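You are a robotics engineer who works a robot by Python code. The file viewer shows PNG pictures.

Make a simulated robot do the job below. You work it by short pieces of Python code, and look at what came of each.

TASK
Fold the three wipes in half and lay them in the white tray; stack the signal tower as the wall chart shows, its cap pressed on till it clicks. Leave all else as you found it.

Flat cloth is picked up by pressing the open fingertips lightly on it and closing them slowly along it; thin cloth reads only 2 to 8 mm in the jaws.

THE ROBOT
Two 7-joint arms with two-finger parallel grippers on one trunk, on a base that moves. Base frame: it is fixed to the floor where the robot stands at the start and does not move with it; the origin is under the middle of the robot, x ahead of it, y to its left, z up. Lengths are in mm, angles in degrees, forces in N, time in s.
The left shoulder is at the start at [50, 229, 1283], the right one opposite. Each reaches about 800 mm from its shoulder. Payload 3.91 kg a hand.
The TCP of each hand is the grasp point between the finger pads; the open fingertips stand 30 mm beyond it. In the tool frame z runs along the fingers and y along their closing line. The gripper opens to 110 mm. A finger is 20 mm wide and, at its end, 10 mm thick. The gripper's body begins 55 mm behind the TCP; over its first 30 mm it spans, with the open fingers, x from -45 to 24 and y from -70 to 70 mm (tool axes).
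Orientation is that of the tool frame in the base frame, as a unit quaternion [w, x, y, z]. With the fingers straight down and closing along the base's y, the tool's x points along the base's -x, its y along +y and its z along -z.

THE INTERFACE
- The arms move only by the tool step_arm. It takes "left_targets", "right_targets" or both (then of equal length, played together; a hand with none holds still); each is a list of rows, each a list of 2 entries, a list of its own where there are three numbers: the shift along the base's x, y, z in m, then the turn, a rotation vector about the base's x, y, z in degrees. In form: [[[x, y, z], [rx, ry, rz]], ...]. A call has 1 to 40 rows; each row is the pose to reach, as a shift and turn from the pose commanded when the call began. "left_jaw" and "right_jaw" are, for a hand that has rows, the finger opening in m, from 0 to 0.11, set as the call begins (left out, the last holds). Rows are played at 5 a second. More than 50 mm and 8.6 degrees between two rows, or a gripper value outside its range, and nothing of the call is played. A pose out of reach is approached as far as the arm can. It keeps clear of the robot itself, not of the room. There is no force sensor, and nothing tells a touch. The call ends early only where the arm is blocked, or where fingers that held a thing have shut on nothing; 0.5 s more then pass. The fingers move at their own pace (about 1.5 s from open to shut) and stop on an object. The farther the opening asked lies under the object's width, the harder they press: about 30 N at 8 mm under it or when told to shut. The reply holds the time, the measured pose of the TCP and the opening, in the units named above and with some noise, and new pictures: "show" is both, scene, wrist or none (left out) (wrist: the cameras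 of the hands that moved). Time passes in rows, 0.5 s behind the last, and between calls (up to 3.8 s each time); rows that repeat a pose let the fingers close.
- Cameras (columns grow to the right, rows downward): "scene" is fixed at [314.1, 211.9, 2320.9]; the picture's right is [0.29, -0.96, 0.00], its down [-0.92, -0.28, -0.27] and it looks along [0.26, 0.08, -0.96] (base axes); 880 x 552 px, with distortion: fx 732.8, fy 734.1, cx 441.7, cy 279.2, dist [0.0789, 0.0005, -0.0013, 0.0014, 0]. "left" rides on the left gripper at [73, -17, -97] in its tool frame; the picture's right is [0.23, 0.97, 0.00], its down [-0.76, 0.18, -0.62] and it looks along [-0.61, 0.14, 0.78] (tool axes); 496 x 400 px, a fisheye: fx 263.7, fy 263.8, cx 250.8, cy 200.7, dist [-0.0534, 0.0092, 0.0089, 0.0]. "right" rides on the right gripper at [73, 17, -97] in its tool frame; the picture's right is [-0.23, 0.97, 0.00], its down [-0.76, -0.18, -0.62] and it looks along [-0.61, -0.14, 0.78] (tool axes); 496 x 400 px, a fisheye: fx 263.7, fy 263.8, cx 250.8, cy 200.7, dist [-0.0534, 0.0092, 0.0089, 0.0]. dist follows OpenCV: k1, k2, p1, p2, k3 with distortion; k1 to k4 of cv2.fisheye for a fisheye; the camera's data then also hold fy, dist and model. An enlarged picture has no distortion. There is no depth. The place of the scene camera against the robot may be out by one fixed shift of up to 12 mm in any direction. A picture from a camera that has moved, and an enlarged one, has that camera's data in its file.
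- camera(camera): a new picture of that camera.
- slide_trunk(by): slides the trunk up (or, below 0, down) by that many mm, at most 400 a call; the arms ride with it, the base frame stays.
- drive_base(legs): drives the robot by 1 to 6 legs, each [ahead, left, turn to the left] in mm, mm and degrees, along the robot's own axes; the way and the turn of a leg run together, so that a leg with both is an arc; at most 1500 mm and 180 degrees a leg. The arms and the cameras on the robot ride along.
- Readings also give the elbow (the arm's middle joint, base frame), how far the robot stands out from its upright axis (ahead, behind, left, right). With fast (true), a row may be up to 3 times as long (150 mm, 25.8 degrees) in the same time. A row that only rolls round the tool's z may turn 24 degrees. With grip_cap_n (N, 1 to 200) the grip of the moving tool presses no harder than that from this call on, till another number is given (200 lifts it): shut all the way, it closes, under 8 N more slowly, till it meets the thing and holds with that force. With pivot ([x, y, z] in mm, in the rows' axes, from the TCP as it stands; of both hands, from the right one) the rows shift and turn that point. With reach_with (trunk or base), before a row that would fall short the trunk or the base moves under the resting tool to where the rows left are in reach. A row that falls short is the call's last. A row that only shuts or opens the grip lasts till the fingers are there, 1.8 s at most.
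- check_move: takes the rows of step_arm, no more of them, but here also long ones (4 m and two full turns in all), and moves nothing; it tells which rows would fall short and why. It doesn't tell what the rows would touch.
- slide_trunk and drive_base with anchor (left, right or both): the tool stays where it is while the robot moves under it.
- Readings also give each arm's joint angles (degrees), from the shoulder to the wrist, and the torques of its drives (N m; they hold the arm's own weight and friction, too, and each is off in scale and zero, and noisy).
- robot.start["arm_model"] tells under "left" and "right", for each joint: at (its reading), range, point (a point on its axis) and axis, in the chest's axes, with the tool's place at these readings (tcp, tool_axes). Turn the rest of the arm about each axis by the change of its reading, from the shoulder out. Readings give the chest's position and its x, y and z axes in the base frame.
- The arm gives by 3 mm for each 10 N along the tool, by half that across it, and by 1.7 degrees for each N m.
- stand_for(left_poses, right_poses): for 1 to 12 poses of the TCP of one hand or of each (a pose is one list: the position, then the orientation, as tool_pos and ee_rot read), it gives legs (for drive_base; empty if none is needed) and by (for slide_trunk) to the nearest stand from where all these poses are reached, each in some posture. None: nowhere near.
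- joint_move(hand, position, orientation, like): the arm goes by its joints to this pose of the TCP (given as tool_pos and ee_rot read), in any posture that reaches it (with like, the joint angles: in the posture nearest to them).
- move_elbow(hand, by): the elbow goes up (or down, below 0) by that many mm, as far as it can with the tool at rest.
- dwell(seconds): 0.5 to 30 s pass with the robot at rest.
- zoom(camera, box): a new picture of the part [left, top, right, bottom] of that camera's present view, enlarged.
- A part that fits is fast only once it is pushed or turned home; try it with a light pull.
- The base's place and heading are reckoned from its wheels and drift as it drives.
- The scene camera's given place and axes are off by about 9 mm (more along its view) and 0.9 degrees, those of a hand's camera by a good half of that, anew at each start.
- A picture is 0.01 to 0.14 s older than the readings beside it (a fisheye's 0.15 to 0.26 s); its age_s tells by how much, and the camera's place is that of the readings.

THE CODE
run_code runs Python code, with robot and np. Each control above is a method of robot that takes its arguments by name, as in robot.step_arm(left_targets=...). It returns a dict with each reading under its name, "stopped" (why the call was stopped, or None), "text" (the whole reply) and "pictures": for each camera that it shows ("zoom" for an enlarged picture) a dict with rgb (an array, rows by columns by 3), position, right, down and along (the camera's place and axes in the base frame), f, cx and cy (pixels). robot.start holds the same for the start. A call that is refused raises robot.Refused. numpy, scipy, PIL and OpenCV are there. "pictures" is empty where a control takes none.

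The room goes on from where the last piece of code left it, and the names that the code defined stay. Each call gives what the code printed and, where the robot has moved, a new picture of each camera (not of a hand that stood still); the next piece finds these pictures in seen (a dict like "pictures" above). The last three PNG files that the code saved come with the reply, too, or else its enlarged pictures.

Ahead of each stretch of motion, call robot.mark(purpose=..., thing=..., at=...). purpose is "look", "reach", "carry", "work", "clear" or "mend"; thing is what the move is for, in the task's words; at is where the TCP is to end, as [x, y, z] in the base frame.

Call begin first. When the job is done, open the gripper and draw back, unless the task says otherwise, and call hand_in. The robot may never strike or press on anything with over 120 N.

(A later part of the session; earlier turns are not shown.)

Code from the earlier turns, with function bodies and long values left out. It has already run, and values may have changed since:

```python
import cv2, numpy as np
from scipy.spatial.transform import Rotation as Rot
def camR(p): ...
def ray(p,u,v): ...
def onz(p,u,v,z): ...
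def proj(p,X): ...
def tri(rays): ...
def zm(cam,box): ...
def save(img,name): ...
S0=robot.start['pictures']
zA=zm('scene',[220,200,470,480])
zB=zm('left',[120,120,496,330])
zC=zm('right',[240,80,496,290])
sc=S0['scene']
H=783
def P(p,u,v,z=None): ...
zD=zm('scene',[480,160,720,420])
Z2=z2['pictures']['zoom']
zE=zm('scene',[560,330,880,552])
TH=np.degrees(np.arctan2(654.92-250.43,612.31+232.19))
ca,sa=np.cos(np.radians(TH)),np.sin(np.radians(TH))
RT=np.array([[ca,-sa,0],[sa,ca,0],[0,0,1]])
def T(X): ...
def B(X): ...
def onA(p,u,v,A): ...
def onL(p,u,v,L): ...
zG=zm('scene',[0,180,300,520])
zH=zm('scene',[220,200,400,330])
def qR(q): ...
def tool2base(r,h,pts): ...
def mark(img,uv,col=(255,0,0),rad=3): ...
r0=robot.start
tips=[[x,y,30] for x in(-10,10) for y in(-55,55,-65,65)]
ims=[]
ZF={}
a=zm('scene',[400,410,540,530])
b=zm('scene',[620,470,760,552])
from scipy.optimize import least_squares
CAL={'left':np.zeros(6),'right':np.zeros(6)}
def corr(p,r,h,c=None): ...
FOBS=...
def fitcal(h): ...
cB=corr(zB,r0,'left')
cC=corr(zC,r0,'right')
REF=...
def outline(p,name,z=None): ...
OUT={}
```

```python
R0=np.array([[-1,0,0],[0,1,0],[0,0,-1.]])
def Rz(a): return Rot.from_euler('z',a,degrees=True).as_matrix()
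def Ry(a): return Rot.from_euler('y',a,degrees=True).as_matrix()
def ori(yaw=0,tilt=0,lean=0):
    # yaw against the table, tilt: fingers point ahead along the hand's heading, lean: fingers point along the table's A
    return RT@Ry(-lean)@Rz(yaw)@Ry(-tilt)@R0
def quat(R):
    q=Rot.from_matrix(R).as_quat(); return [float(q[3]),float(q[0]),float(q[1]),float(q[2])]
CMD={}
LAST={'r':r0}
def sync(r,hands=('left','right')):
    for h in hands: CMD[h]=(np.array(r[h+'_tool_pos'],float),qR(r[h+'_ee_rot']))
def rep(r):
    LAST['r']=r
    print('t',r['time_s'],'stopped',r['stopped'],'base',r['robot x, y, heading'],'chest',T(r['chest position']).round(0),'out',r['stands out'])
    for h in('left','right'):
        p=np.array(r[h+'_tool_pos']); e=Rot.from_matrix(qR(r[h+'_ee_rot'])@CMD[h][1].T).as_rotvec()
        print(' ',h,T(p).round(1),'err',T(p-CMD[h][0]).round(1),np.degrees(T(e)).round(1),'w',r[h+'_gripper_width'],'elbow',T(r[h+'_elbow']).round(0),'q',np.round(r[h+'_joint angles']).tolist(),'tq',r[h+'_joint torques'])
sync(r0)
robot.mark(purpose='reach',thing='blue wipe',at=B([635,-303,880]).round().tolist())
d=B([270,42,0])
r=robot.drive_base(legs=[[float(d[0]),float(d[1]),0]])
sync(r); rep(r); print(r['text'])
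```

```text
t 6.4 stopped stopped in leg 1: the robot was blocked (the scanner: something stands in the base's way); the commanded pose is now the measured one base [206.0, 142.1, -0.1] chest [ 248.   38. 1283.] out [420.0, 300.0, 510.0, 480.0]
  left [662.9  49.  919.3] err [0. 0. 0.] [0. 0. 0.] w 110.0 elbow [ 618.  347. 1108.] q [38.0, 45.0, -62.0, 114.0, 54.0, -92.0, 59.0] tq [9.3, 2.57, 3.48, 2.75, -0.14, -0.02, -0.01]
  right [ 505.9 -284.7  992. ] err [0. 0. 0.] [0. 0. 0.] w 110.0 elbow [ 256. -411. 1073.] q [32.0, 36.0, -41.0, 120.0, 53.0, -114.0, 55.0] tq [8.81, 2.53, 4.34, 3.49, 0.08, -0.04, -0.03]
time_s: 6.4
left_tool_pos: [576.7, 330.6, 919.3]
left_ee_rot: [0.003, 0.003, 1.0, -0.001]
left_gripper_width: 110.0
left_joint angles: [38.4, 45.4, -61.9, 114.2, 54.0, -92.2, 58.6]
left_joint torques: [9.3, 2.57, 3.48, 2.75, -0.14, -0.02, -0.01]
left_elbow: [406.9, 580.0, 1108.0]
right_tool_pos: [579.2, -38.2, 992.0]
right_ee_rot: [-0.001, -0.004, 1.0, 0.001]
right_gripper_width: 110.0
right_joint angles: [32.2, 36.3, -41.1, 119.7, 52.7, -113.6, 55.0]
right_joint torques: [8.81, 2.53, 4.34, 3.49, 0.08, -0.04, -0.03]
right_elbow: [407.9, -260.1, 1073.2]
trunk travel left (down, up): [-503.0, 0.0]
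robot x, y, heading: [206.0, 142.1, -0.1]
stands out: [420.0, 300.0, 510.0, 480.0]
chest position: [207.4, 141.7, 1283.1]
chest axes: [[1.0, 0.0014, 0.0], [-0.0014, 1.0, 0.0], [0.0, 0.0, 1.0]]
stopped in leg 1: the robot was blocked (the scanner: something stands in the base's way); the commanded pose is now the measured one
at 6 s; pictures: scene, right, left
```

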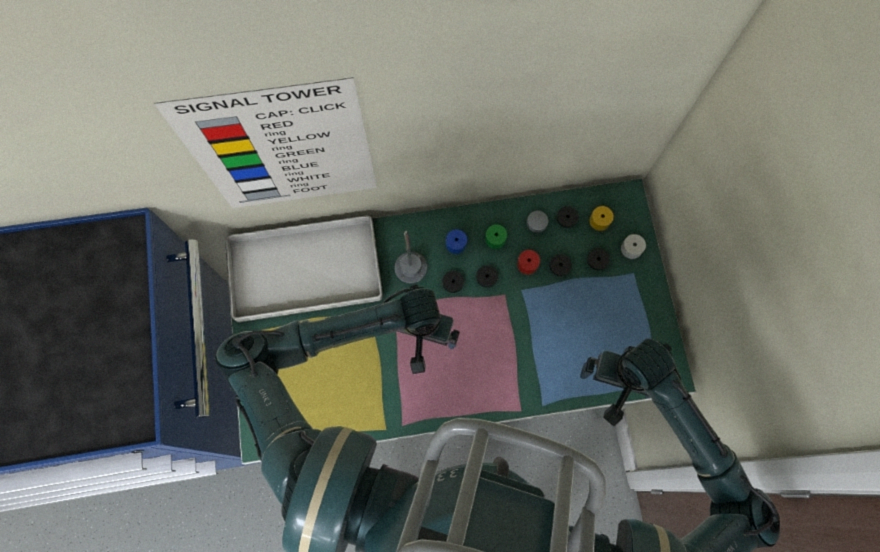

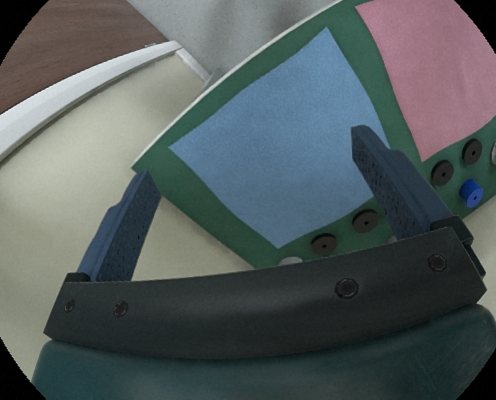

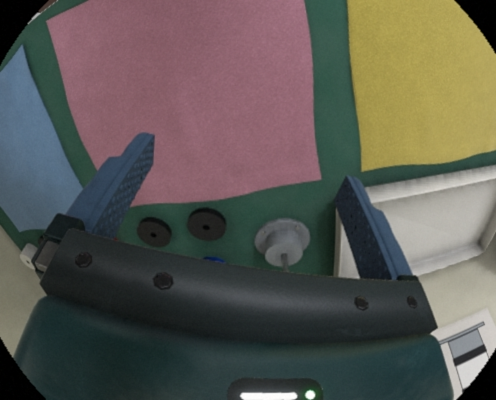

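```python
r1=r
def shot(cam):
    r=robot.camera(camera=cam); return r['pictures'][cam]
def toolcam(p,r,h):
    Rt=qR(r[h+'_ee_rot']); return (np.array(p['position'])-r[h+'_tool_pos'])@Rt, Rt.T@camR(p)
print(robot.camera(camera='left').keys())
NOM={}
for h in('left','right'):
    NOM[h]=toolcam(S0[h],r0,h); print(h,NOM[h][0],NOM[h][1].round(4).tolist(), toolcam(seen[h],r1,h)[0])
def zoomat(cam,X,half=22,r=None):
    p=shot(cam)
    if cam!='scene': p=corr(p,LAST['r'] if r is None else r,cam)
    u,v=proj(p,B(X))[0]; W,Hh=(880,552) if cam=='scene' else (496,400)
    u=np.clip(u,half,W-half); v=np.clip(v,half,Hh-half)
    z=zm(cam,[round(u-half),round(v-half),round(u+half),round(v+half)])
    return z
LM=dict(pNR=(504,-130,H),pFR=(753,-141,H),pFL=(761,105,H),yFR=(758,153,H),bNL=(508,-177,H),bNR=(508,-422,H),bFR=(757,-426,H),bFL=(757,-180,H),yNR=(510,152,H),pNL=(512,116,H),yFL=(756,399,H),yNL=(505,397,H))
def sheet(ims,cols=3):
    h=max(i.shape[0] for i in ims);w=max(i.shape[1] for i in ims)
    out=np.zeros((h*((len(ims)+cols-1)//cols),w*cols,3),np.uint8)
    for k,i in enumerate(ims): out[h*(k//cols):h*(k//cols)+i.shape[0],w*(k%cols):w*(k%cols)+i.shape[1]]=i
    return out
def lab(img): return cv2.cvtColor(cv2.GaussianBlur(img,(0,0),1.0),cv2.COLOR_RGB2LAB).astype(np.float32)
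def clothmask(img,name):
    hsv=cv2.cvtColor(cv2.GaussianBlur(img,(0,0),1.5),cv2.COLOR_RGB2HSV).astype(int); h_,s_,v_=hsv[...,0],hsv[...,1],hsv[...,2]
    m={'y':(h_>18)&(h_<38)&(s_>90),'p':((h_>150)|(h_<8))&(s_>25)&(s_<150)&(v_>60),'b':(h_>97)&(h_<112)&(s_>50)&(s_<170)&(v_>70)}[name[0]].astype(np.uint8)
    return cv2.morphologyEx(m,cv2.MORPH_OPEN,np.ones((3,3),np.uint8))
def corner(p,name,X,rad=22):
    m=clothmask(p['rgb'],name)
    c=max(cv2.findContours(m,cv2.RETR_EXTERNAL,cv2.CHAIN_APPROX_NONE)[0],key=cv2.contourArea)[:,0].astype(float)
    hh,ww=m.shape; c=c[(c[:,0]>1)&(c[:,1]>1)&(c[:,0]<ww-2)&(c[:,1]<hh-2)]
    w=np.array([T(onz(p,u,v,X[2]))[:2] for u,v in c])
    sg=np.array([1 if name[1]=='F' else -1,1 if name[2]=='L' else -1])
    near=np.linalg.norm(w-np.array(X[:2]),axis=1)<30; w=w[near]
    k=w[np.argmax(w@sg)]; d=w-k; n=np.linalg.norm(d,axis=1)
    a=w[(n>2)&(n<rad)&(abs(d[:,0])>abs(d[:,1]))]; b=w[(n>2)&(n<rad)&(abs(d[:,0])<abs(d[:,1]))]
    pa=np.polyfit(a[:,0],a[:,1],1); pb=np.polyfit(b[:,1],b[:,0],1)
    y=(pa[0]*pb[1]+pa[1])/(1-pa[0]*pb[0]); x=pb[0]*y+pb[1]
    return proj(p,B([x,y,X[2]]))[0]
OBS=[] # (camera, picture, readings, landmark, uv)
def observe(cam,names,r=None,half=30,show=None):
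    r=LAST['r'] if r is None else r; ims=[]
    for n in names:
        try:
            z=zoomat(cam,LM[n],half,r); c=z if cam=='scene' else corr(z,r,cam)
            uv=corner(c,n,LM[n],14); OBS.append((cam,z,r,n,uv))
            print(cam,n,T(onz(c,*uv,LM[n][2])).round(1))
            u,v=np.clip(uv.astype(int),100,[z['rgb'].shape[1]-100,z['rgb'].shape[0]-100]); ims.append(mark(z['rgb'],[uv])[v-100:v+100,u-100:u+100])
        except Exception as e: print(cam,n,'failed',e)
    return ims
ims=observe('left',['pNR','pFL','yFR','bNL','bFL'])+observe('right',['bNL','bNR','bFR','pNR','pFR'])
for n in LM:
    p=REF[{'y':'yellow','p':'pink','b':'blue'}[n[0]]]; uv=corner(p,n,LM[n],22); OBS.append(('scene',p,r0,n,uv)); print('scene',n,T(onz(p,*uv,H)).round(1))
save(sheet(ims,5),'c.png')
```

```text
dict_keys(['stopped', 'text', 'taken', 'pictures'])
left [ 72.98 -17.18 -97.71] [[0.2285, -0.7617, -0.6063], [0.9736, 0.1787, 0.1423], [-0.0001, -0.6228, 0.7824]] [ 72.91 -17.33 -97.51]
right [ 73.06  17.38 -97.12] [[-0.2266, -0.7617, -0.607], [0.974, -0.1768, -0.1416], [0.0005, -0.6233, 0.7819]] [ 72.96  17.28 -97.02]
left pNR [ 495.6 -128.   783. ]
left pFL [756.2 105.8 783. ]
left yFR [754.5 152.3 783. ]
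left bNL [ 498.5 -172.6  783. ]
left bFL failed expected non-empty vector for x
right bNL [ 498.7 -169.5  783. ]
right bNR [ 500.9 -416.1  783. ]
right bFR [ 750.6 -416.4  783. ]
right pNR [ 494.1 -125.2  783. ]
right pFR [ 744.2 -133.8  783. ]
scene pNR [ 502.8 -130.9  783. ]
scene pFR [ 753.4 -141.8  783. ]
scene pFL [761.7 105.6 783. ]
scene yFR [759.8 152.4 783. ]
scene bNL [ 507.4 -176.3  783. ]
scene bNR [ 507.8 -423.1  783. ]
scene bFR [ 757.8 -425.9  783. ]
scene bFL [ 757.2 -178.1  783. ]
scene yNR [508.9 150.6 783. ]
scene pNL [511.4 116.5 783. ]
scene yFL [756.1 400.9 783. ]
scene yNL [504.7 398.4 783. ]
at 6 s; pictures: c.png
```

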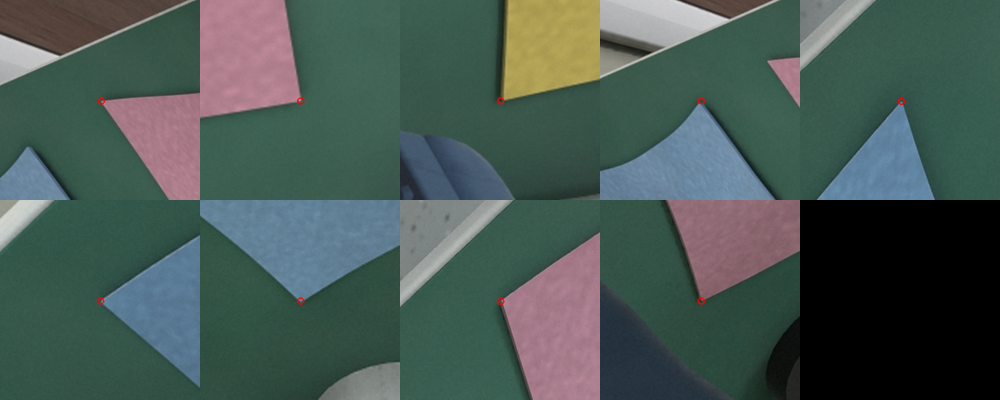

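```python
from scipy.spatial.transform import Slerp
from scipy.interpolate import PchipInterpolator
def path(h,wps,counts,ease=True):
    # wps: list of (table position, R); counts: rows per stretch; smooth through the waypoints
    Ps=[CMD[h][0]]+[B(w[0]) for w in wps]; Rs=[CMD[h][1]]+[w[1] for w in wps]
    t=np.r_[0,np.cumsum(counts)].astype(float); n=int(t[-1])
    Pt=np.array([T(p) for p in Ps]); ts=np.arange(1,n+1.)
    if len(wps)==1:
        s=ts/n
        if ease and n>3: s=0.5*s+0.5*(3*s**2-2*s**3)
        ts=s*n; pos=Pt[0]+np.outer(s,Pt[1]-Pt[0])
    else: pos=PchipInterpolator(t,Pt)(ts)
    rot=Slerp(t,Rot.from_matrix(Rs))(np.clip(ts,0,n)).as_matrix()
    return [(B(p),R) for p,R in zip(pos,rot)]
def rows(h,ps):
    p0,R_=CMD[h]
    return [[((p-p0)/1000).tolist(),np.degrees(Rot.from_matrix(R@R_.T).as_rotvec()).tolist()] for p,R in ps]
def stepsize(h,ps):
    a=[CMD[h]]+ps
    return round(max(np.linalg.norm(a[i+1][0]-a[i][0]) for i in range(len(ps))),1),round(max(np.degrees(Rot.from_matrix(a[i+1][1]@a[i][1].T).magnitude()) for i in range(len(ps))),1)
def check(**ps):
    print({h:stepsize(h,p) for h,p in ps.items()})
    r=robot.check_move(**{h+'_targets':rows(h,p) for h,p in ps.items()}); print(r['text']); return r
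def go(left=None,right=None,lj=None,rj=None,quiet=False,**kw):
    a=dict(kw)
    if left is not None: a['left_targets']=rows('left',left)
    if right is not None: a['right_targets']=rows('right',right)
    if lj is not None: a['left_jaw']=lj/1000
    if rj is not None: a['right_jaw']=rj/1000
    r=robot.step_arm(**a)
    hs=[h for h,p in(('left',left),('right',right)) if p is not None]
    for h,p in(('left',left),('right',right)):
        if p is not None: CMD[h]=p[-1]
    if r['stopped']:
        print('STOPPED',r['text'][-500:]); rep(r); sync(r,hs); return r
    if quiet: LAST['r']=r
    else: rep(r)
    return r
OL,OR=ori(-90),ori(90)
pl=path('left',[((627,-214,875),OL)],[12]); pr=path('right',[((627,-378,875),OR)],[12])
pr=path('right',[((627,-378,875),OR)],[18]); pl=path('left',[((627,-214,875),OL)],[18])
check(left=pl+[(B((627,-214,810)),OL)],right=pr+[(B((627,-378,810)),OR)])
for lean,A,z in((0,905,820),(20,830,815),(40,920,900)):
    L=[list(B((A,359,z)))+quat(ori(-90,0,lean))];R_=[list(B((A,195,z)))+quat(ori(90,0,lean))]
    s=robot.stand_for(left_poses=L,right_poses=R_); print(lean,s['text'])
```

```text
{'left': (np.float64(65.0), np.float64(4.4)), 'right': (np.float64(65.0), np.float64(8.0))}
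every row is in reach
0 legs: None
by: None
20 legs: [[75.0, 75.0, 0.0], [0.0, 0.0, 30.0]]
by: -300.0
40 legs: [[75.0, 75.0, 0.0], [0.0, 0.0, 30.0]]
by: -200.0
at 6 s; pictures: scene
```

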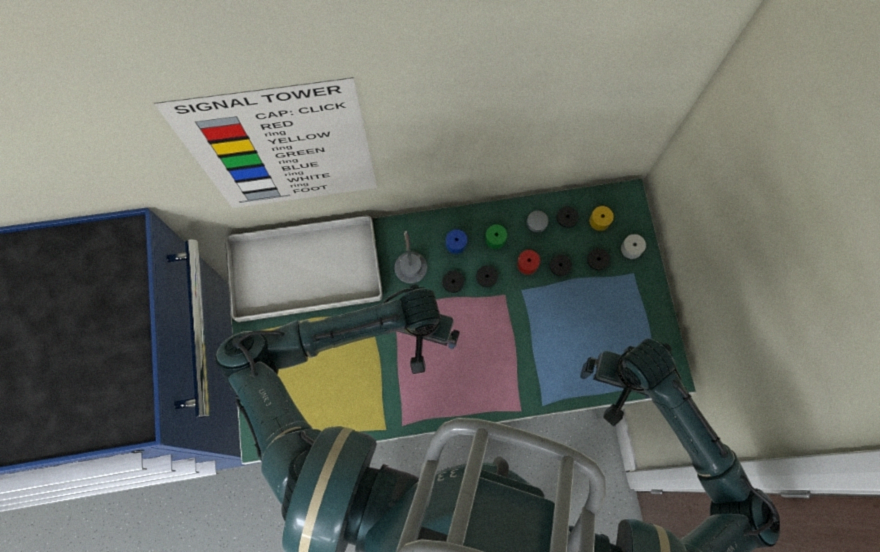

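```python
EXTRA={}
EXTRA['l_foot']=(zm('left',[240,205,325,290]),r1); EXTRA['l_tray']=(zm('left',[320,140,496,316]),r1); EXTRA['l_rings']=(zm('left',[130,180,235,285]),r1)
EXTRA['r_rings']=(zm('right',[300,185,395,280]),r1); EXTRA['r_rings2']=(zm('right',[406,125,496,215]),r1)
robot.mark(purpose='reach',thing='blue wipe',at=B([627,-296,812]).round().tolist())
pr=path('right',[((627,-378,860),OR)],[17]); pl=path('left',[((627,-214,860),OL)],[17])
print(stepsize('right',pr))
r=go(left=pl,right=pr,lj=56,rj=56); r2=r
```

```text
(np.float64(14.8), np.float64(8.5))
t 10.2 stopped None base [206.0, 142.1, -0.1] chest [ 248.   38. 1284.] out [580.0, 300.0, 300.0, 440.0]
  left [ 626.7 -214.6  859.9] err [-0.3 -0.6 -0.1] [ 0.1  0.1 -0.1] w 56.4 elbow [ 600.   80. 1103.] q [54.0, -4.0, -79.0, 60.0, 52.0, -82.0, -2.0] tq [13.9, -3.7, 2.68, 3.21, -0.21, -0.04, 0.04]
  right [ 627.7 -378.5  859.7] err [ 0.7 -0.5 -0.3] [0.  0.2 0.1] w 56.4 elbow [ 338. -414. 1123.] q [53.0, 30.0, -71.0, 68.0, 61.0, -78.0, -80.0] tq [13.22, 1.64, 4.84, 2.75, 0.03, -0.12, 0.0]
at 10 s; pictures: scene, right, left, 054_zoom.png, 055_zoom.png, 056_zoom.png
```

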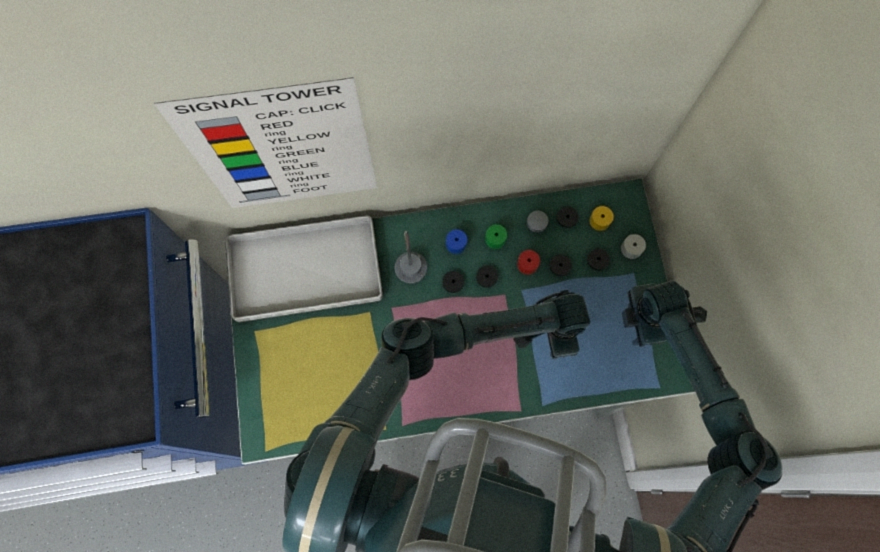

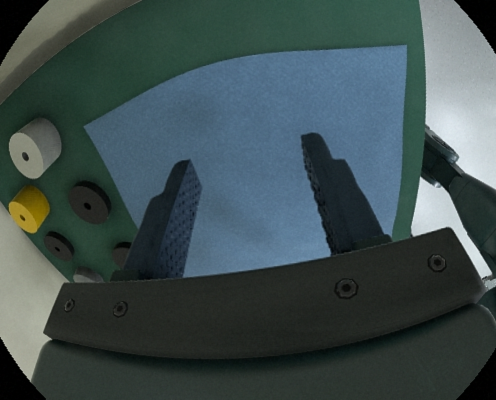

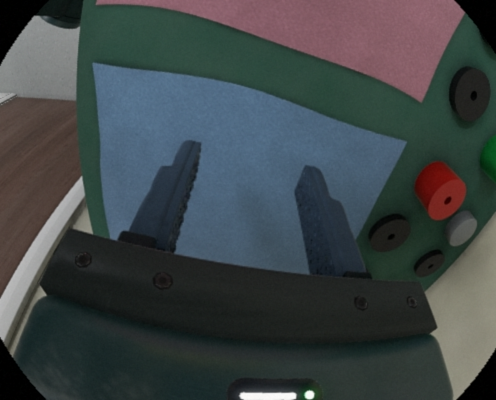

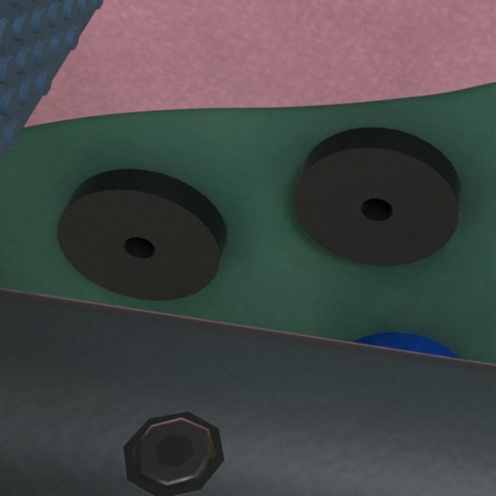

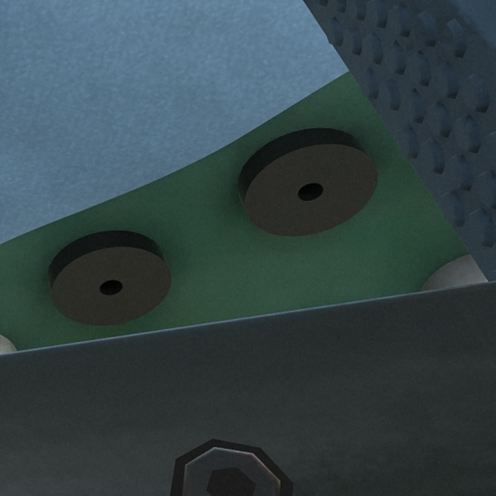

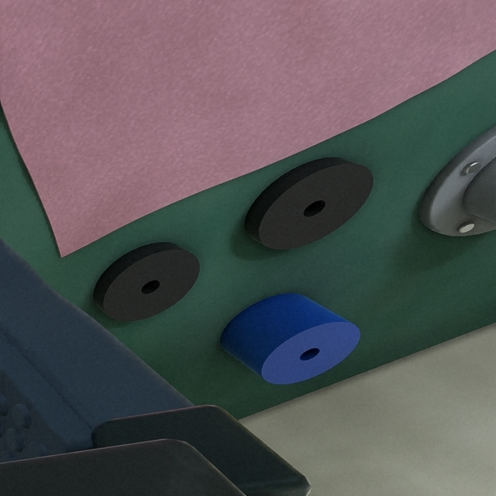

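```python
ims=observe('left',['bNL','bFL','pFR'])+observe('right',['bNR','bFR'])
save(sheet(ims,5),'c.png')
ims=[]
for h in('left','right'):
    row=[]
    for i,s in enumerate((-1,1)):
        w=r2[h+'_gripper_width']/2
        z=zoomat(h,T(tool2base(r2,h,(0,s*w,30))[0]),40); ZF[h,i,56]=z
        uv=proj(corr(z,r2,h),tool2base(r2,h,[[10,s*(w+.8),30],[-10,s*(w+.8),30]])); print(h,s,uv.round(1).tolist())
        row.append(mark(z['rgb'],uv))
    save(np.hstack(row),h+'f.png')
```

```text
left bNL [ 499.9 -176.2  783. ]
left bFL [ 749.8 -183.5  783. ]
left pFR [ 746.4 -147.9  783. ]
right bNR [ 506.1 -424.1  783. ]
right bFR [ 750.6 -419.2  783. ]
left -1 [[267.4, 168.7], [243.6, 350.0]]
left 1 [[276.5, 174.2], [205.4, 339.3]]
right -1 [[213.7, 165.6], [289.7, 341.6]]
right 1 [[225.9, 162.9], [249.6, 356.9]]
at 10 s; pictures: c.png, leftf.png, rightf.png
```

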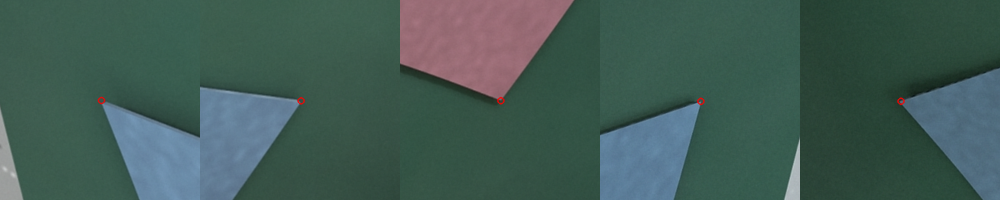

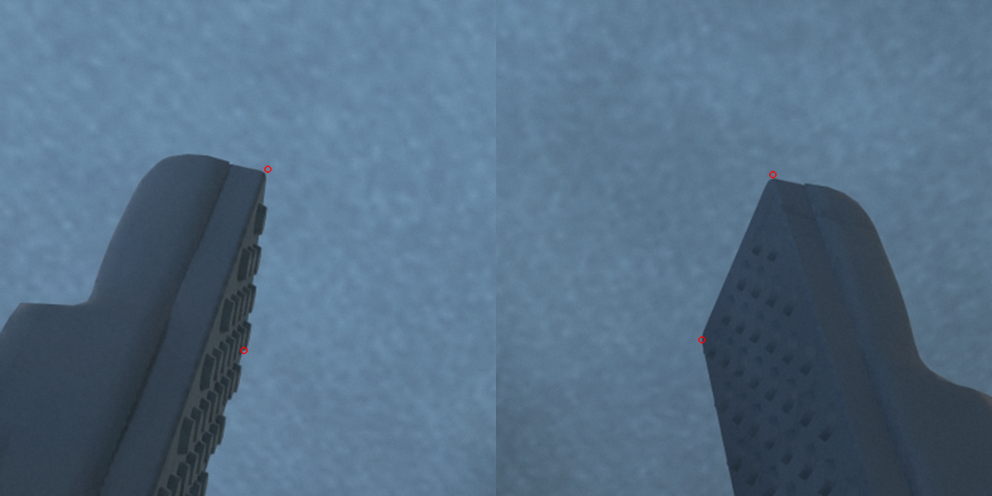

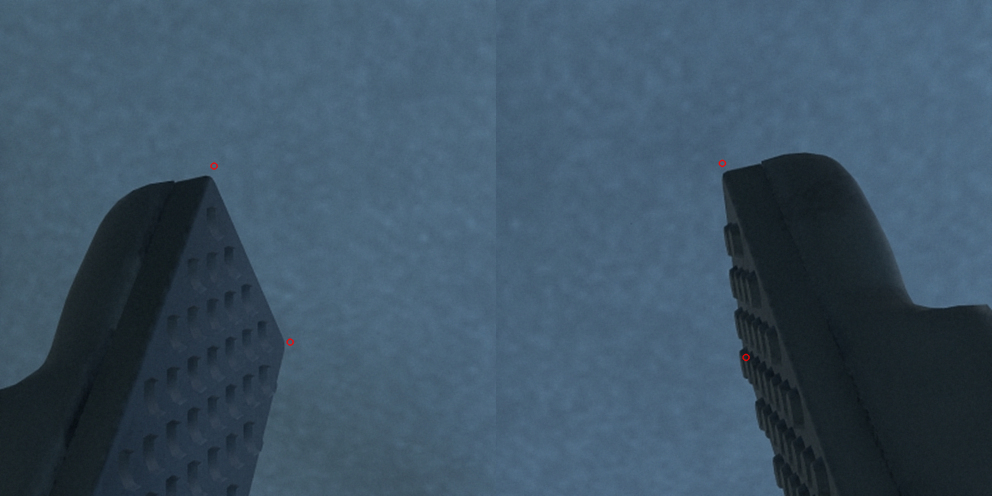

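```python
print([ (ZF['right',i,56]['position'].tolist()) for i in (0,1)], seen['right']['position'])
def mk(p,pos,R):
    q=dict(p); q['position']=pos; q['right'],q['down'],q['along']=R[:,0],R[:,1],R[:,2]; return q
NOMP={'left':np.array([73,-17.3,-97.3]),'right':np.array([73,17.3,-97.3])}
Rr=np.array([[-0.2275,-0.7617,-0.6067],[0.9738,-0.1778,-0.142],[0.0003,-0.623,0.7821]]);U,_,Vt=np.linalg.svd(Rr);Rr=U@Vt
NOMR={'right':Rr,'left':np.diag([1,-1,1])@Rr@np.diag([-1,1,1])}
def tcam(p,h,c=None):
    c=CAL[h] if c is None else c
    return mk(p,NOMP[h]+c[:3],Rot.from_rotvec(np.radians(c[3:6])).as_matrix()@NOMR[h])
def corr(p,r,h,c=None):
    q=tcam(p,h,c); Rt=qR(r[h+'_ee_rot'])
    return mk(p,np.array(r[h+'_tool_pos'])+Rt@q['position'],Rt@camR(q))
FO={'left':[(ZF['left',0],(10,-55,30),(374.5,165)),(ZF['left',0],(-10,-55,30),(375.5,298)),(ZF['left',1],(10,55,30),(181,108)),(ZF['left',1],(-10,55,30),(112.5,225)),
  (ZF['left',0,56],(10,-28.2,30),(266.5,171.5)),(ZF['left',1,56],(10,28.2,30),(275.5,177.5)),(ZF['left',1,56],(-10,28.2,30),(206,343))],
'right':[(ZF['right',0],(10,-55,30),(315,113)),(ZF['right',0],(-10,-55,30),(386.5,237)),(ZF['right',1],(10,55,30),(127,157)),(ZF['right',1],(-10,55,30),(124,298)),
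  (ZF['right',0,56],(10,-28.2,30),(211,175)),(ZF['right',0,56],(-10,-28.2,30),(285,346)),(ZF['right',1,56],(10,28.2,30),(226.5,171))]}
def fitboth(show=True):
    def res(x):
        e=[]
        for k,h in enumerate(('left','right')):
            c=x[6*k:6*k+6]
            for p,X,uv in FO[h]:
                X=np.array(X,float); X[1]+=np.sign(X[1])*x[12]; X[0]+=np.sign(X[0])*x[13]
                e+=list((proj(tcam(p,h,c),X)[0]-uv)/1.2)
            e+=list(c[:3]/3.5)+list(c[3:6]/0.35)
        return np.r_[e,x[12]/1,x[13]/0.5]
    s=least_squares(res,np.zeros(14)); cov=np.linalg.inv(s.jac.T@s.jac)
    print(s.x,'\n',np.sqrt(np.diag(cov)),'\n',s.fun.round(1)); CAL['left']=s.x[:6];CAL['right']=s.x[6:12]
fitboth()
REFXY={o[3]:T(onz(o[1],*o[4],H))[:2] for o in OBS if o[0]=='scene'}
def fitview(h,r,tilt=False):
    ob=[o for o in OBS if o[0]==h and o[2] is r]
    c0=np.mean([REFXY[o[3]] for o in ob],0)
    def res(x):
        return np.concatenate([T(onz(corr(o[1],r,h),*o[4],x[2]))[:2]-(Rz(x[3])[:2,:2]@(REFXY[o[3]]-c0)+c0+x[:2]) for o in ob])
    s=least_squares(res,[0,0,783,0]); print(h,[o[3] for o in ob],'dA,dL,z,yaw',s.x,'res',s.fun.round(1)); return s.x
for h in('left','right'):
    for rr in (r1,r2): fitview(h,rr)
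for o in OBS:
    if o[2] is r2: print(o[0],o[3],T(onz(corr(o[1],r2,o[0]),*o[4],H)))
```

```text
[[745.9, -142.5, 956.8], [745.9, -142.5, 956.8]] [ 745.9 -142.5  956.8]
[ 1.56  0.49  1.49  0.49  0.18 -0.22 -5.1  -0.25  7.98 -0.13 -0.14  0.31
  1.01 -0.07] 
 [0.69 0.62 0.54 0.2  0.3  0.12 0.65 0.56 0.5  0.2  0.3  0.11 0.11 0.05] 
 [-0.5  0.3 -0.6 -0.4 -1.4  0.   0.3  1.   0.3  0.7  0.6  0.   0.6 -1.6
  0.4  0.1  0.4  1.4  0.5 -0.6 -0.3 -0.3  0.2 -0.6 -0.3  0.5 -0.3 -0.
 -0.6 -0.8  1.1  1.4  0.1 -0.2 -1.5 -0.1  2.3 -0.4 -0.4  0.9  1.  -0.1]
left ['pNR', 'pFL', 'yFR', 'bNL'] dA,dL,z,yaw [ -8.41   0.98 784.02  -0.58] res [ 0.6 -0.3  0.2  0.3 -0.2 -0.2 -0.6  0.2]
left ['bNL', 'bFL', 'pFR'] dA,dL,z,yaw [ -7.92  -3.05 783.73  -1.46] res [-0.1  0.   0.2  0.5 -0.1 -0.5]
right ['bNL', 'bNR', 'bFR', 'pNR', 'pFR'] dA,dL,z,yaw [ -7.3    6.6  781.94   0.34] res [-0.2  0.5 -0.4 -0.   0.3  0.3  0.1 -0.6  0.1 -0.2]
right ['bNR', 'bFR'] dA,dL,z,yaw [ -4.09   3.05 778.83   1.74] res [ 0. -0.  0.  0.]
left bNL [ 498.68 -175.29  783.  ]
left bFL [ 749.74 -183.03  783.  ]
left pFR [ 746.52 -147.39  783.  ]
right bNR [ 506.39 -424.37  783.  ]
right bFR [ 750.24 -419.69  783.  ]
at 10 s; pictures: none, as the robot has not moved
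```

```python
pl=path('left',[((627,-219,822),OL),((627,-219,811.5),OL)],[4,3]); pr=path('right',[((629.5,-382,819),OR),((629.5,-382,808.5),OR)],[4,3])
r=go(left=pl,right=pr); r3=r
```

```text
t 12.1 stopped None base [205.9, 142.2, -0.1] chest [ 248.   38. 1284.] out [590.0, 300.0, 300.0, 420.0]
  left [ 627.4 -219.3  812. ] err [ 0.4 -0.3  0.5] [ 0.2 -0.  -0. ] w 56.4 elbow [ 577.   62. 1093.] q [50.0, -9.0, -80.0, 47.0, 50.0, -75.0, -7.0] tq [11.59, -5.04, 1.47, 2.42, -0.12, 0.08, 0.01]
  right [ 630.1 -382.   808.4] err [ 0.6  0.  -0.1] [-0.1  0.1 -0. ] w 56.4 elbow [ 349. -391. 1105.] q [50.0, 25.0, -71.0, 57.0, 60.0, -71.0, -85.0] tq [12.96, 1.36, 4.47, 2.26, -0.01, 0.08, -0.12]
at 12 s; pictures: scene, right, left
```

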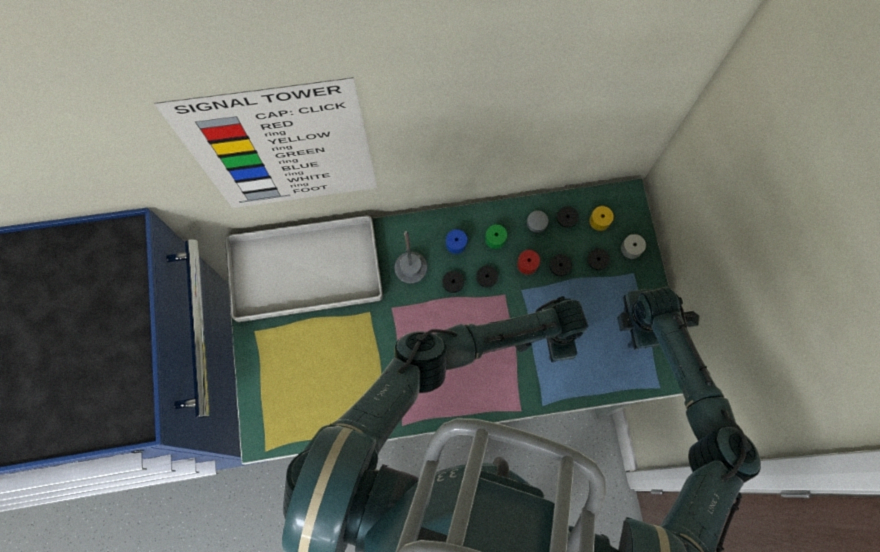

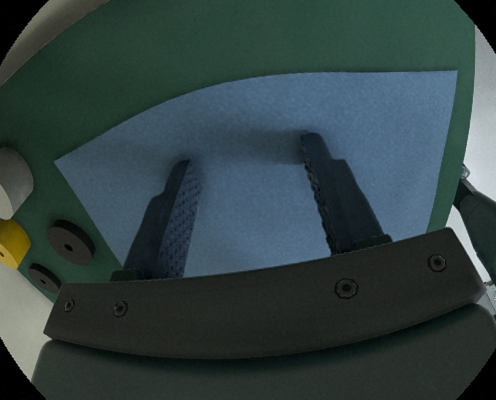

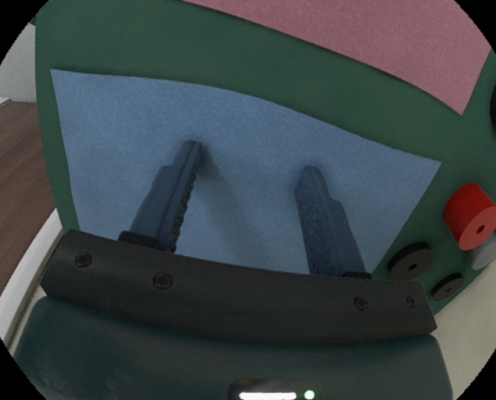

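```python
ims=observe('left',['bNL','bFL','pFR'])+observe('right',['bNR','bFR'])
def tri_obs(h,n,rs):
    return tri([ray(corr(o[1],o[2],h),*o[4]) for o in OBS if o[0]==h and o[3]==n and any(o[2] is x for x in rs)])
for h,ns in(('left',['bNL','bFL','pFR']),('right',['bNR','bFR'])):
    for n in ns:
        X,e=tri_obs(h,n,[r2,r3]); print(h,n,T(X),e)
    fitview(h,r3)
ims=[]
for h in('left','right'):
    row=[zoomat(h,T(tool2base(r3,h,(0,s*28,30))[0]),40)['rgb'] for s in(-1,1)]
    ims.append(np.hstack(row))
save(np.vstack(ims),'tips.png')
```

```text
left bNL [ 497.9 -174.   783. ]
left bFL [ 749.  -178.8  783. ]
left pFR [ 745.4 -143.3  783. ]
right bNR [ 505.8 -421.5  783. ]
right bFR [ 747.  -420.5  783. ]
left bNL [ 500.64 -173.97  786.06] [0.7, 0.7]
left bFL [ 750.37 -181.18  782.03] [2.0, 2.0]
left pFR [ 744.72 -145.32  784.41] [2.1, 2.1]
left ['bNL', 'bFL', 'pFR'] dA,dL,z,yaw [ -8.78   0.12 783.54  -0.81] res [-0.1  0.   0.2  0.5 -0.1 -0.5]
right bNR [ 510.21 -423.93  788.26] [1.2, 1.2]
right bFR [ 758.44 -418.08  773.21] [0.0, 0.0]
right ['bNR', 'bFR'] dA,dL,z,yaw [ -5.93   4.5  778.8    0.87] res [-0.  0.  0.  0.]
at 12 s; pictures: tips.png
```

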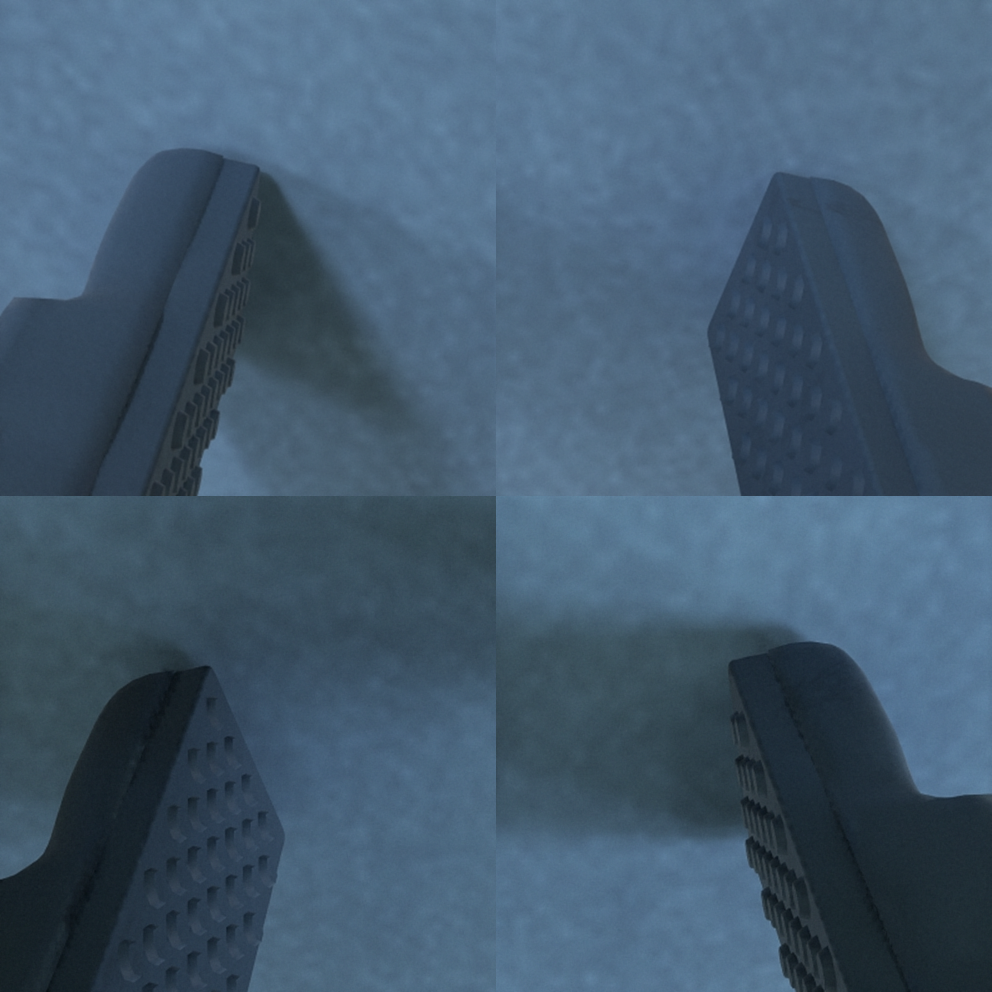

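```python
robot.mark(purpose='work',thing='blue wipe',at=B([628,-300,807]).round().tolist())
pl=path('left',[((627,-219,810.3),OL)],[2]); pr=path('right',[((629.5,-382,804.5),OR)],[2])
r=go(left=pl,right=pr); r4=r
ims=[]
for h in('left','right'):
    row=[zoomat(h,T(tool2base(r4,h,(0,s*28,30))[0]),40)['rgb'] for s in(-1,1)]
    ims.append(np.hstack(row))
save(np.vstack(ims),'tips.png')
```

```text
t 12.9 stopped None base [205.9, 142.1, -0.1] chest [ 247.   39. 1284.] out [590.0, 300.0, 300.0, 410.0]
  left [ 627.3 -219.3  812. ] err [ 0.3 -0.3  1.7] [ 0.  0. -0.] w 56.4 elbow [ 576.   62. 1093.] q [50.0, -9.0, -80.0, 47.0, 50.0, -75.0, -7.0] tq [11.19, -4.4, 1.47, 2.56, 0.02, -0.02, 0.02]
  right [ 630.4 -382.   808. ] err [ 0.9 -0.   3.5] [-0.1  0.2 -0. ] w 55.1 elbow [ 351. -390. 1105.] q [50.0, 25.0, -71.0, 56.0, 60.0, -71.0, -85.0] tq [10.69, 1.4, 3.05, 1.57, -0.06, 0.32, -0.05]
at 13 s; pictures: scene, tips.png
```

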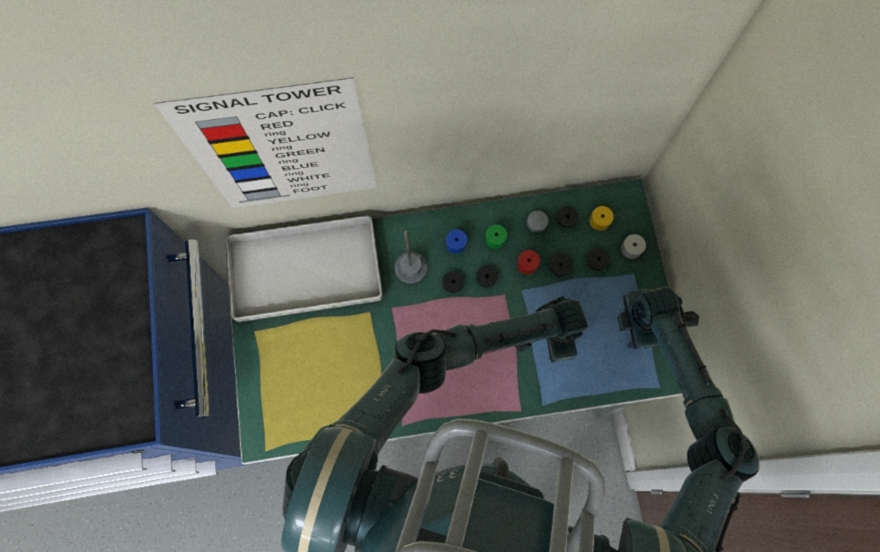

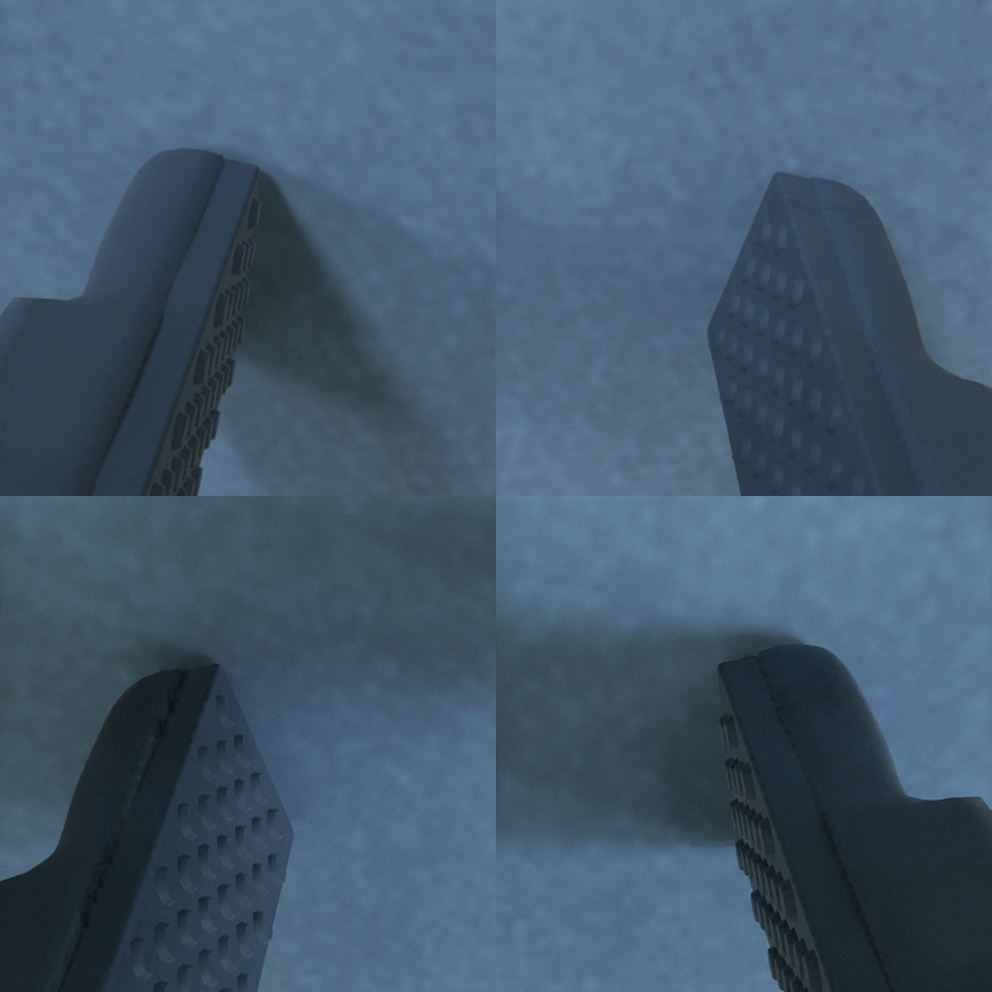

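```python
pl=path('left',[((627,-219,810.0),OL)],[1]); pr=path('right',[((629.5,-382,805.8),OR)],[1])
r=go(left=pl*9,right=pr*9,lj=0,rj=0,grip_cap_n=7.5); r5=r
```

```text
t 15.2 stopped None base [206.0, 142.1, -0.1] chest [ 248.   39. 1284.] out [590.0, 300.0, 300.0, 420.0]
  left [ 626.1 -219.7  812.1] err [-0.9 -0.7  2.1] [-0.2 -0.1 -0.1] w 29.4 elbow [ 577.   63. 1092.] q [50.0, -8.0, -80.0, 47.0, 50.0, -75.0, -7.0] tq [11.33, -3.14, 1.5, 2.34, -0.27, -0.03, 0.04]
  right [ 630.3 -381.7  808.1] err [0.8 0.3 2.3] [-0.2  0.1 -0. ] w 28.1 elbow [ 350. -391. 1105.] q [50.0, 25.0, -72.0, 57.0, 60.0, -71.0, -84.0] tq [11.77, 1.68, 3.85, 2.49, -0.09, 0.18, -0.02]
at 15 s; pictures: scene, right, left
```

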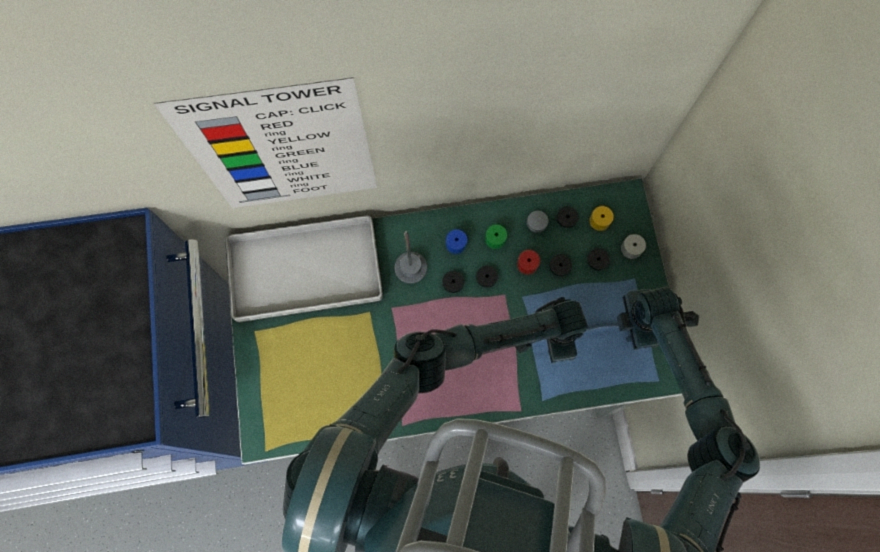

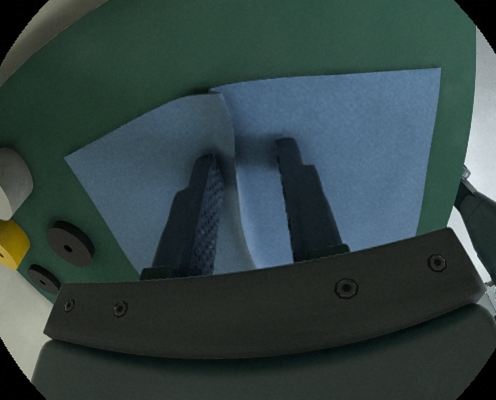

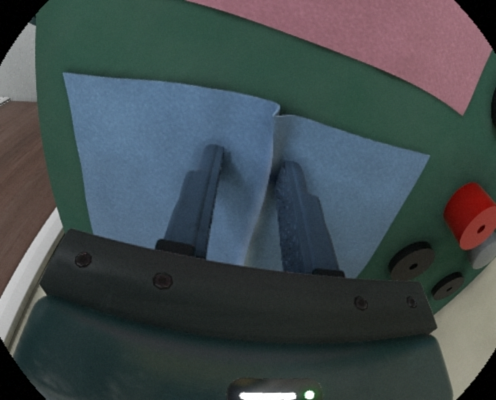

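```python
pl=path('left',[((627,-219,810.5),OL)],[1]); pr=path('right',[((629.5,-382,806.4),OR)],[1])
r=go(left=pl*7,right=pr*7,lj=0,rj=0,grip_cap_n=25); r6=r
```

```text
t 16.8 stopped None base [206.0, 142.1, -0.1] chest [ 248.   39. 1283.] out [590.0, 300.0, 300.0, 420.0]
  left [ 625.6 -219.6  812.1] err [-1.4 -0.6  1.6] [-0.2  0.1 -0.2] w 2.7 elbow [ 580.   63. 1095.] q [51.0, -8.0, -82.0, 48.0, 52.0, -74.0, -6.0] tq [11.6, -3.12, 1.41, 1.34, -0.28, -0.16, -0.07]
  right [ 630.2 -381.8  808.2] err [0.7 0.2 1.8] [ 0.1 -0.1 -0. ] w 2.7 elbow [ 349. -391. 1104.] q [50.0, 25.0, -71.0, 57.0, 60.0, -71.0, -85.0] tq [11.89, 1.69, 3.9, 2.31, 0.03, 0.2, -0.05]
at 17 s; pictures: scene, right, left
```

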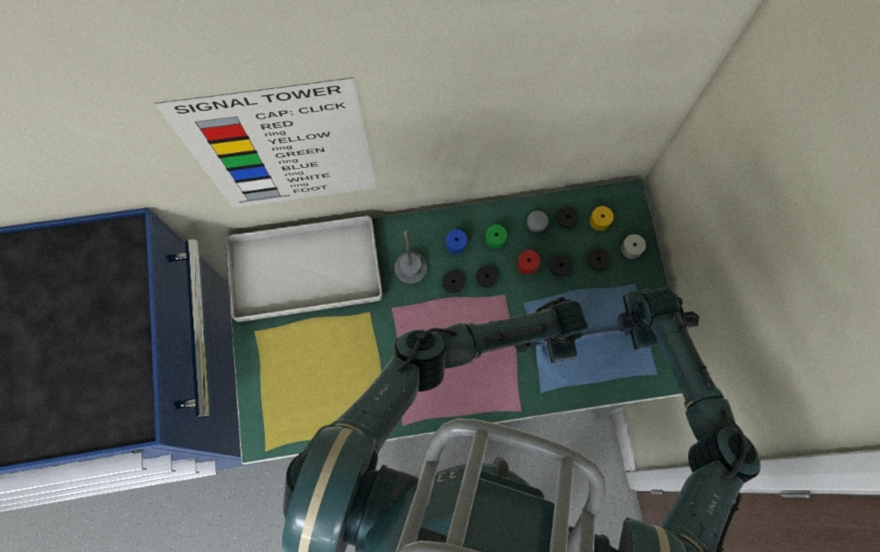

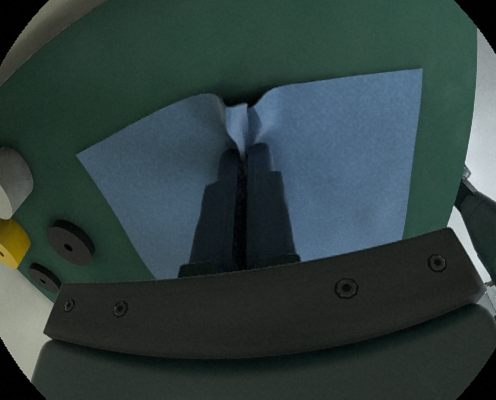

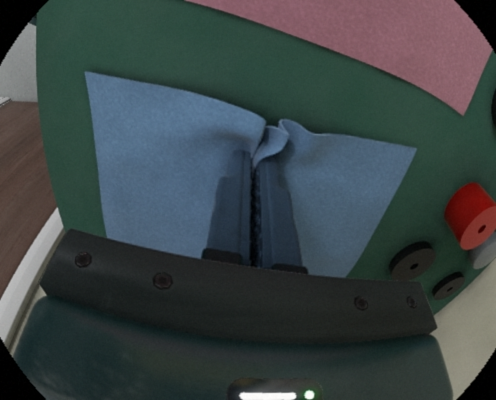

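```python
def pair(mid,z,yaw=0,lean=0,half=81.5,dz=2.0,dA=1.2):
    Rm=Rz(yaw); m=np.array([mid[0],mid[1],z],float)
    def o(y): return RT@Rm@Ry(-lean)@Rz(y)@R0
    return (m+Rm@[-dA,half,dz],o(-90)),(m+Rm@[dA,-half,-dz],o(90))
def pairpath(wps,counts,**k):
    ps=[pair(*w,**k) for w in wps]
    return path('left',[p[0] for p in ps],counts),path('right',[p[1] for p in ps],counts)
robot.mark(purpose='work',thing='blue wipe',at=B([595,-135,960]).round().tolist())
pl,pr=pairpath([((628.2,-300.5),860),((628.2,-300.5),925),((615,-240),958,-8),((590,-135),965,-25.6)],[4,4,4,6])
check(left=pl,right=pr)
r=go(left=pl,right=pr); r7=r
```

```text
{'left': (np.float64(21.1), np.float64(2.9)), 'right': (np.float64(22.9), np.float64(2.9))}
every row is in reach
t 20.9 stopped None base [206.0, 142.2, -0.1] chest [ 248.   38. 1283.] out [440.0, 300.0, 420.0, 430.0]
  left [624.4 -60.7 967.1] err [0.2 0.3 0.1] [-0.1 -0.   0.1] w 2.7 elbow [ 666.  237. 1137.] q [58.0, 28.0, -77.0, 109.0, 62.0, -96.0, -14.0] tq [11.37, -0.03, 4.3, 2.06, -0.07, -0.2, 0.0]
  right [ 556.2 -209.   963. ] err [0.3 0.  0. ] [0.1 0.3 0.2] w 2.7 elbow [ 334. -406. 1110.] q [50.0, 29.0, -68.0, 109.0, 58.0, -100.0, -20.0] tq [10.33, 1.2, 5.52, 2.72, 0.13, -0.03, -0.06]
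at 21 s; pictures: scene, right, left
```

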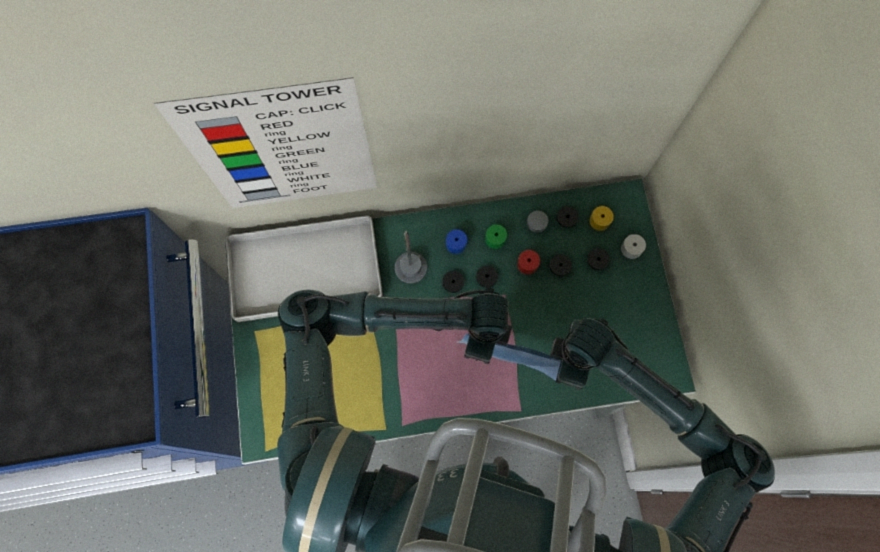

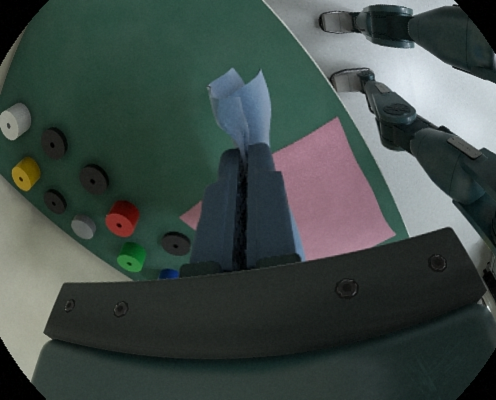

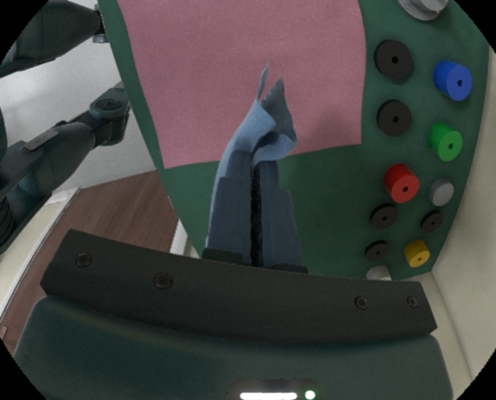

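```python
a=zm('right',[180,55,310,185]); b=zm('left',[190,55,320,185]); save(np.hstack([a['rgb'],b['rgb']]),'hang.png')
c=zm('scene',[440,290,620,410]); save(c['rgb'],'hang2.png')
PARTS=dict(white=(803,-425),r4=(792,-352),r3=(791,-268),red=(804,-198),r2=(790,-106),r1=(790,-32),blue=(873,-53),green=(871,-140),cap=(896,-237),r5=(898,-306),yellow=(877,-375),foot=(837,53))
PV={}
for h,ns in(('right',['white','r4','r3','red','r2','yellow','r5','cap','green']),('left',['r1','r2','blue','green','red','cap','r3','r5','foot'])):
    for n in ns: PV[h,n,7]=(zoomat(h,(*PARTS[n],795),35),r7)
save(sheet([PV[k][0]['rgb'] for k in (('right','white',7),('right','red',7),('right','cap',7),('left','r1',7),('left','blue',7),('left','cap',7))],3),'parts.png')
```

```text
at 23 s; pictures: hang.png, hang2.png, parts.png
```

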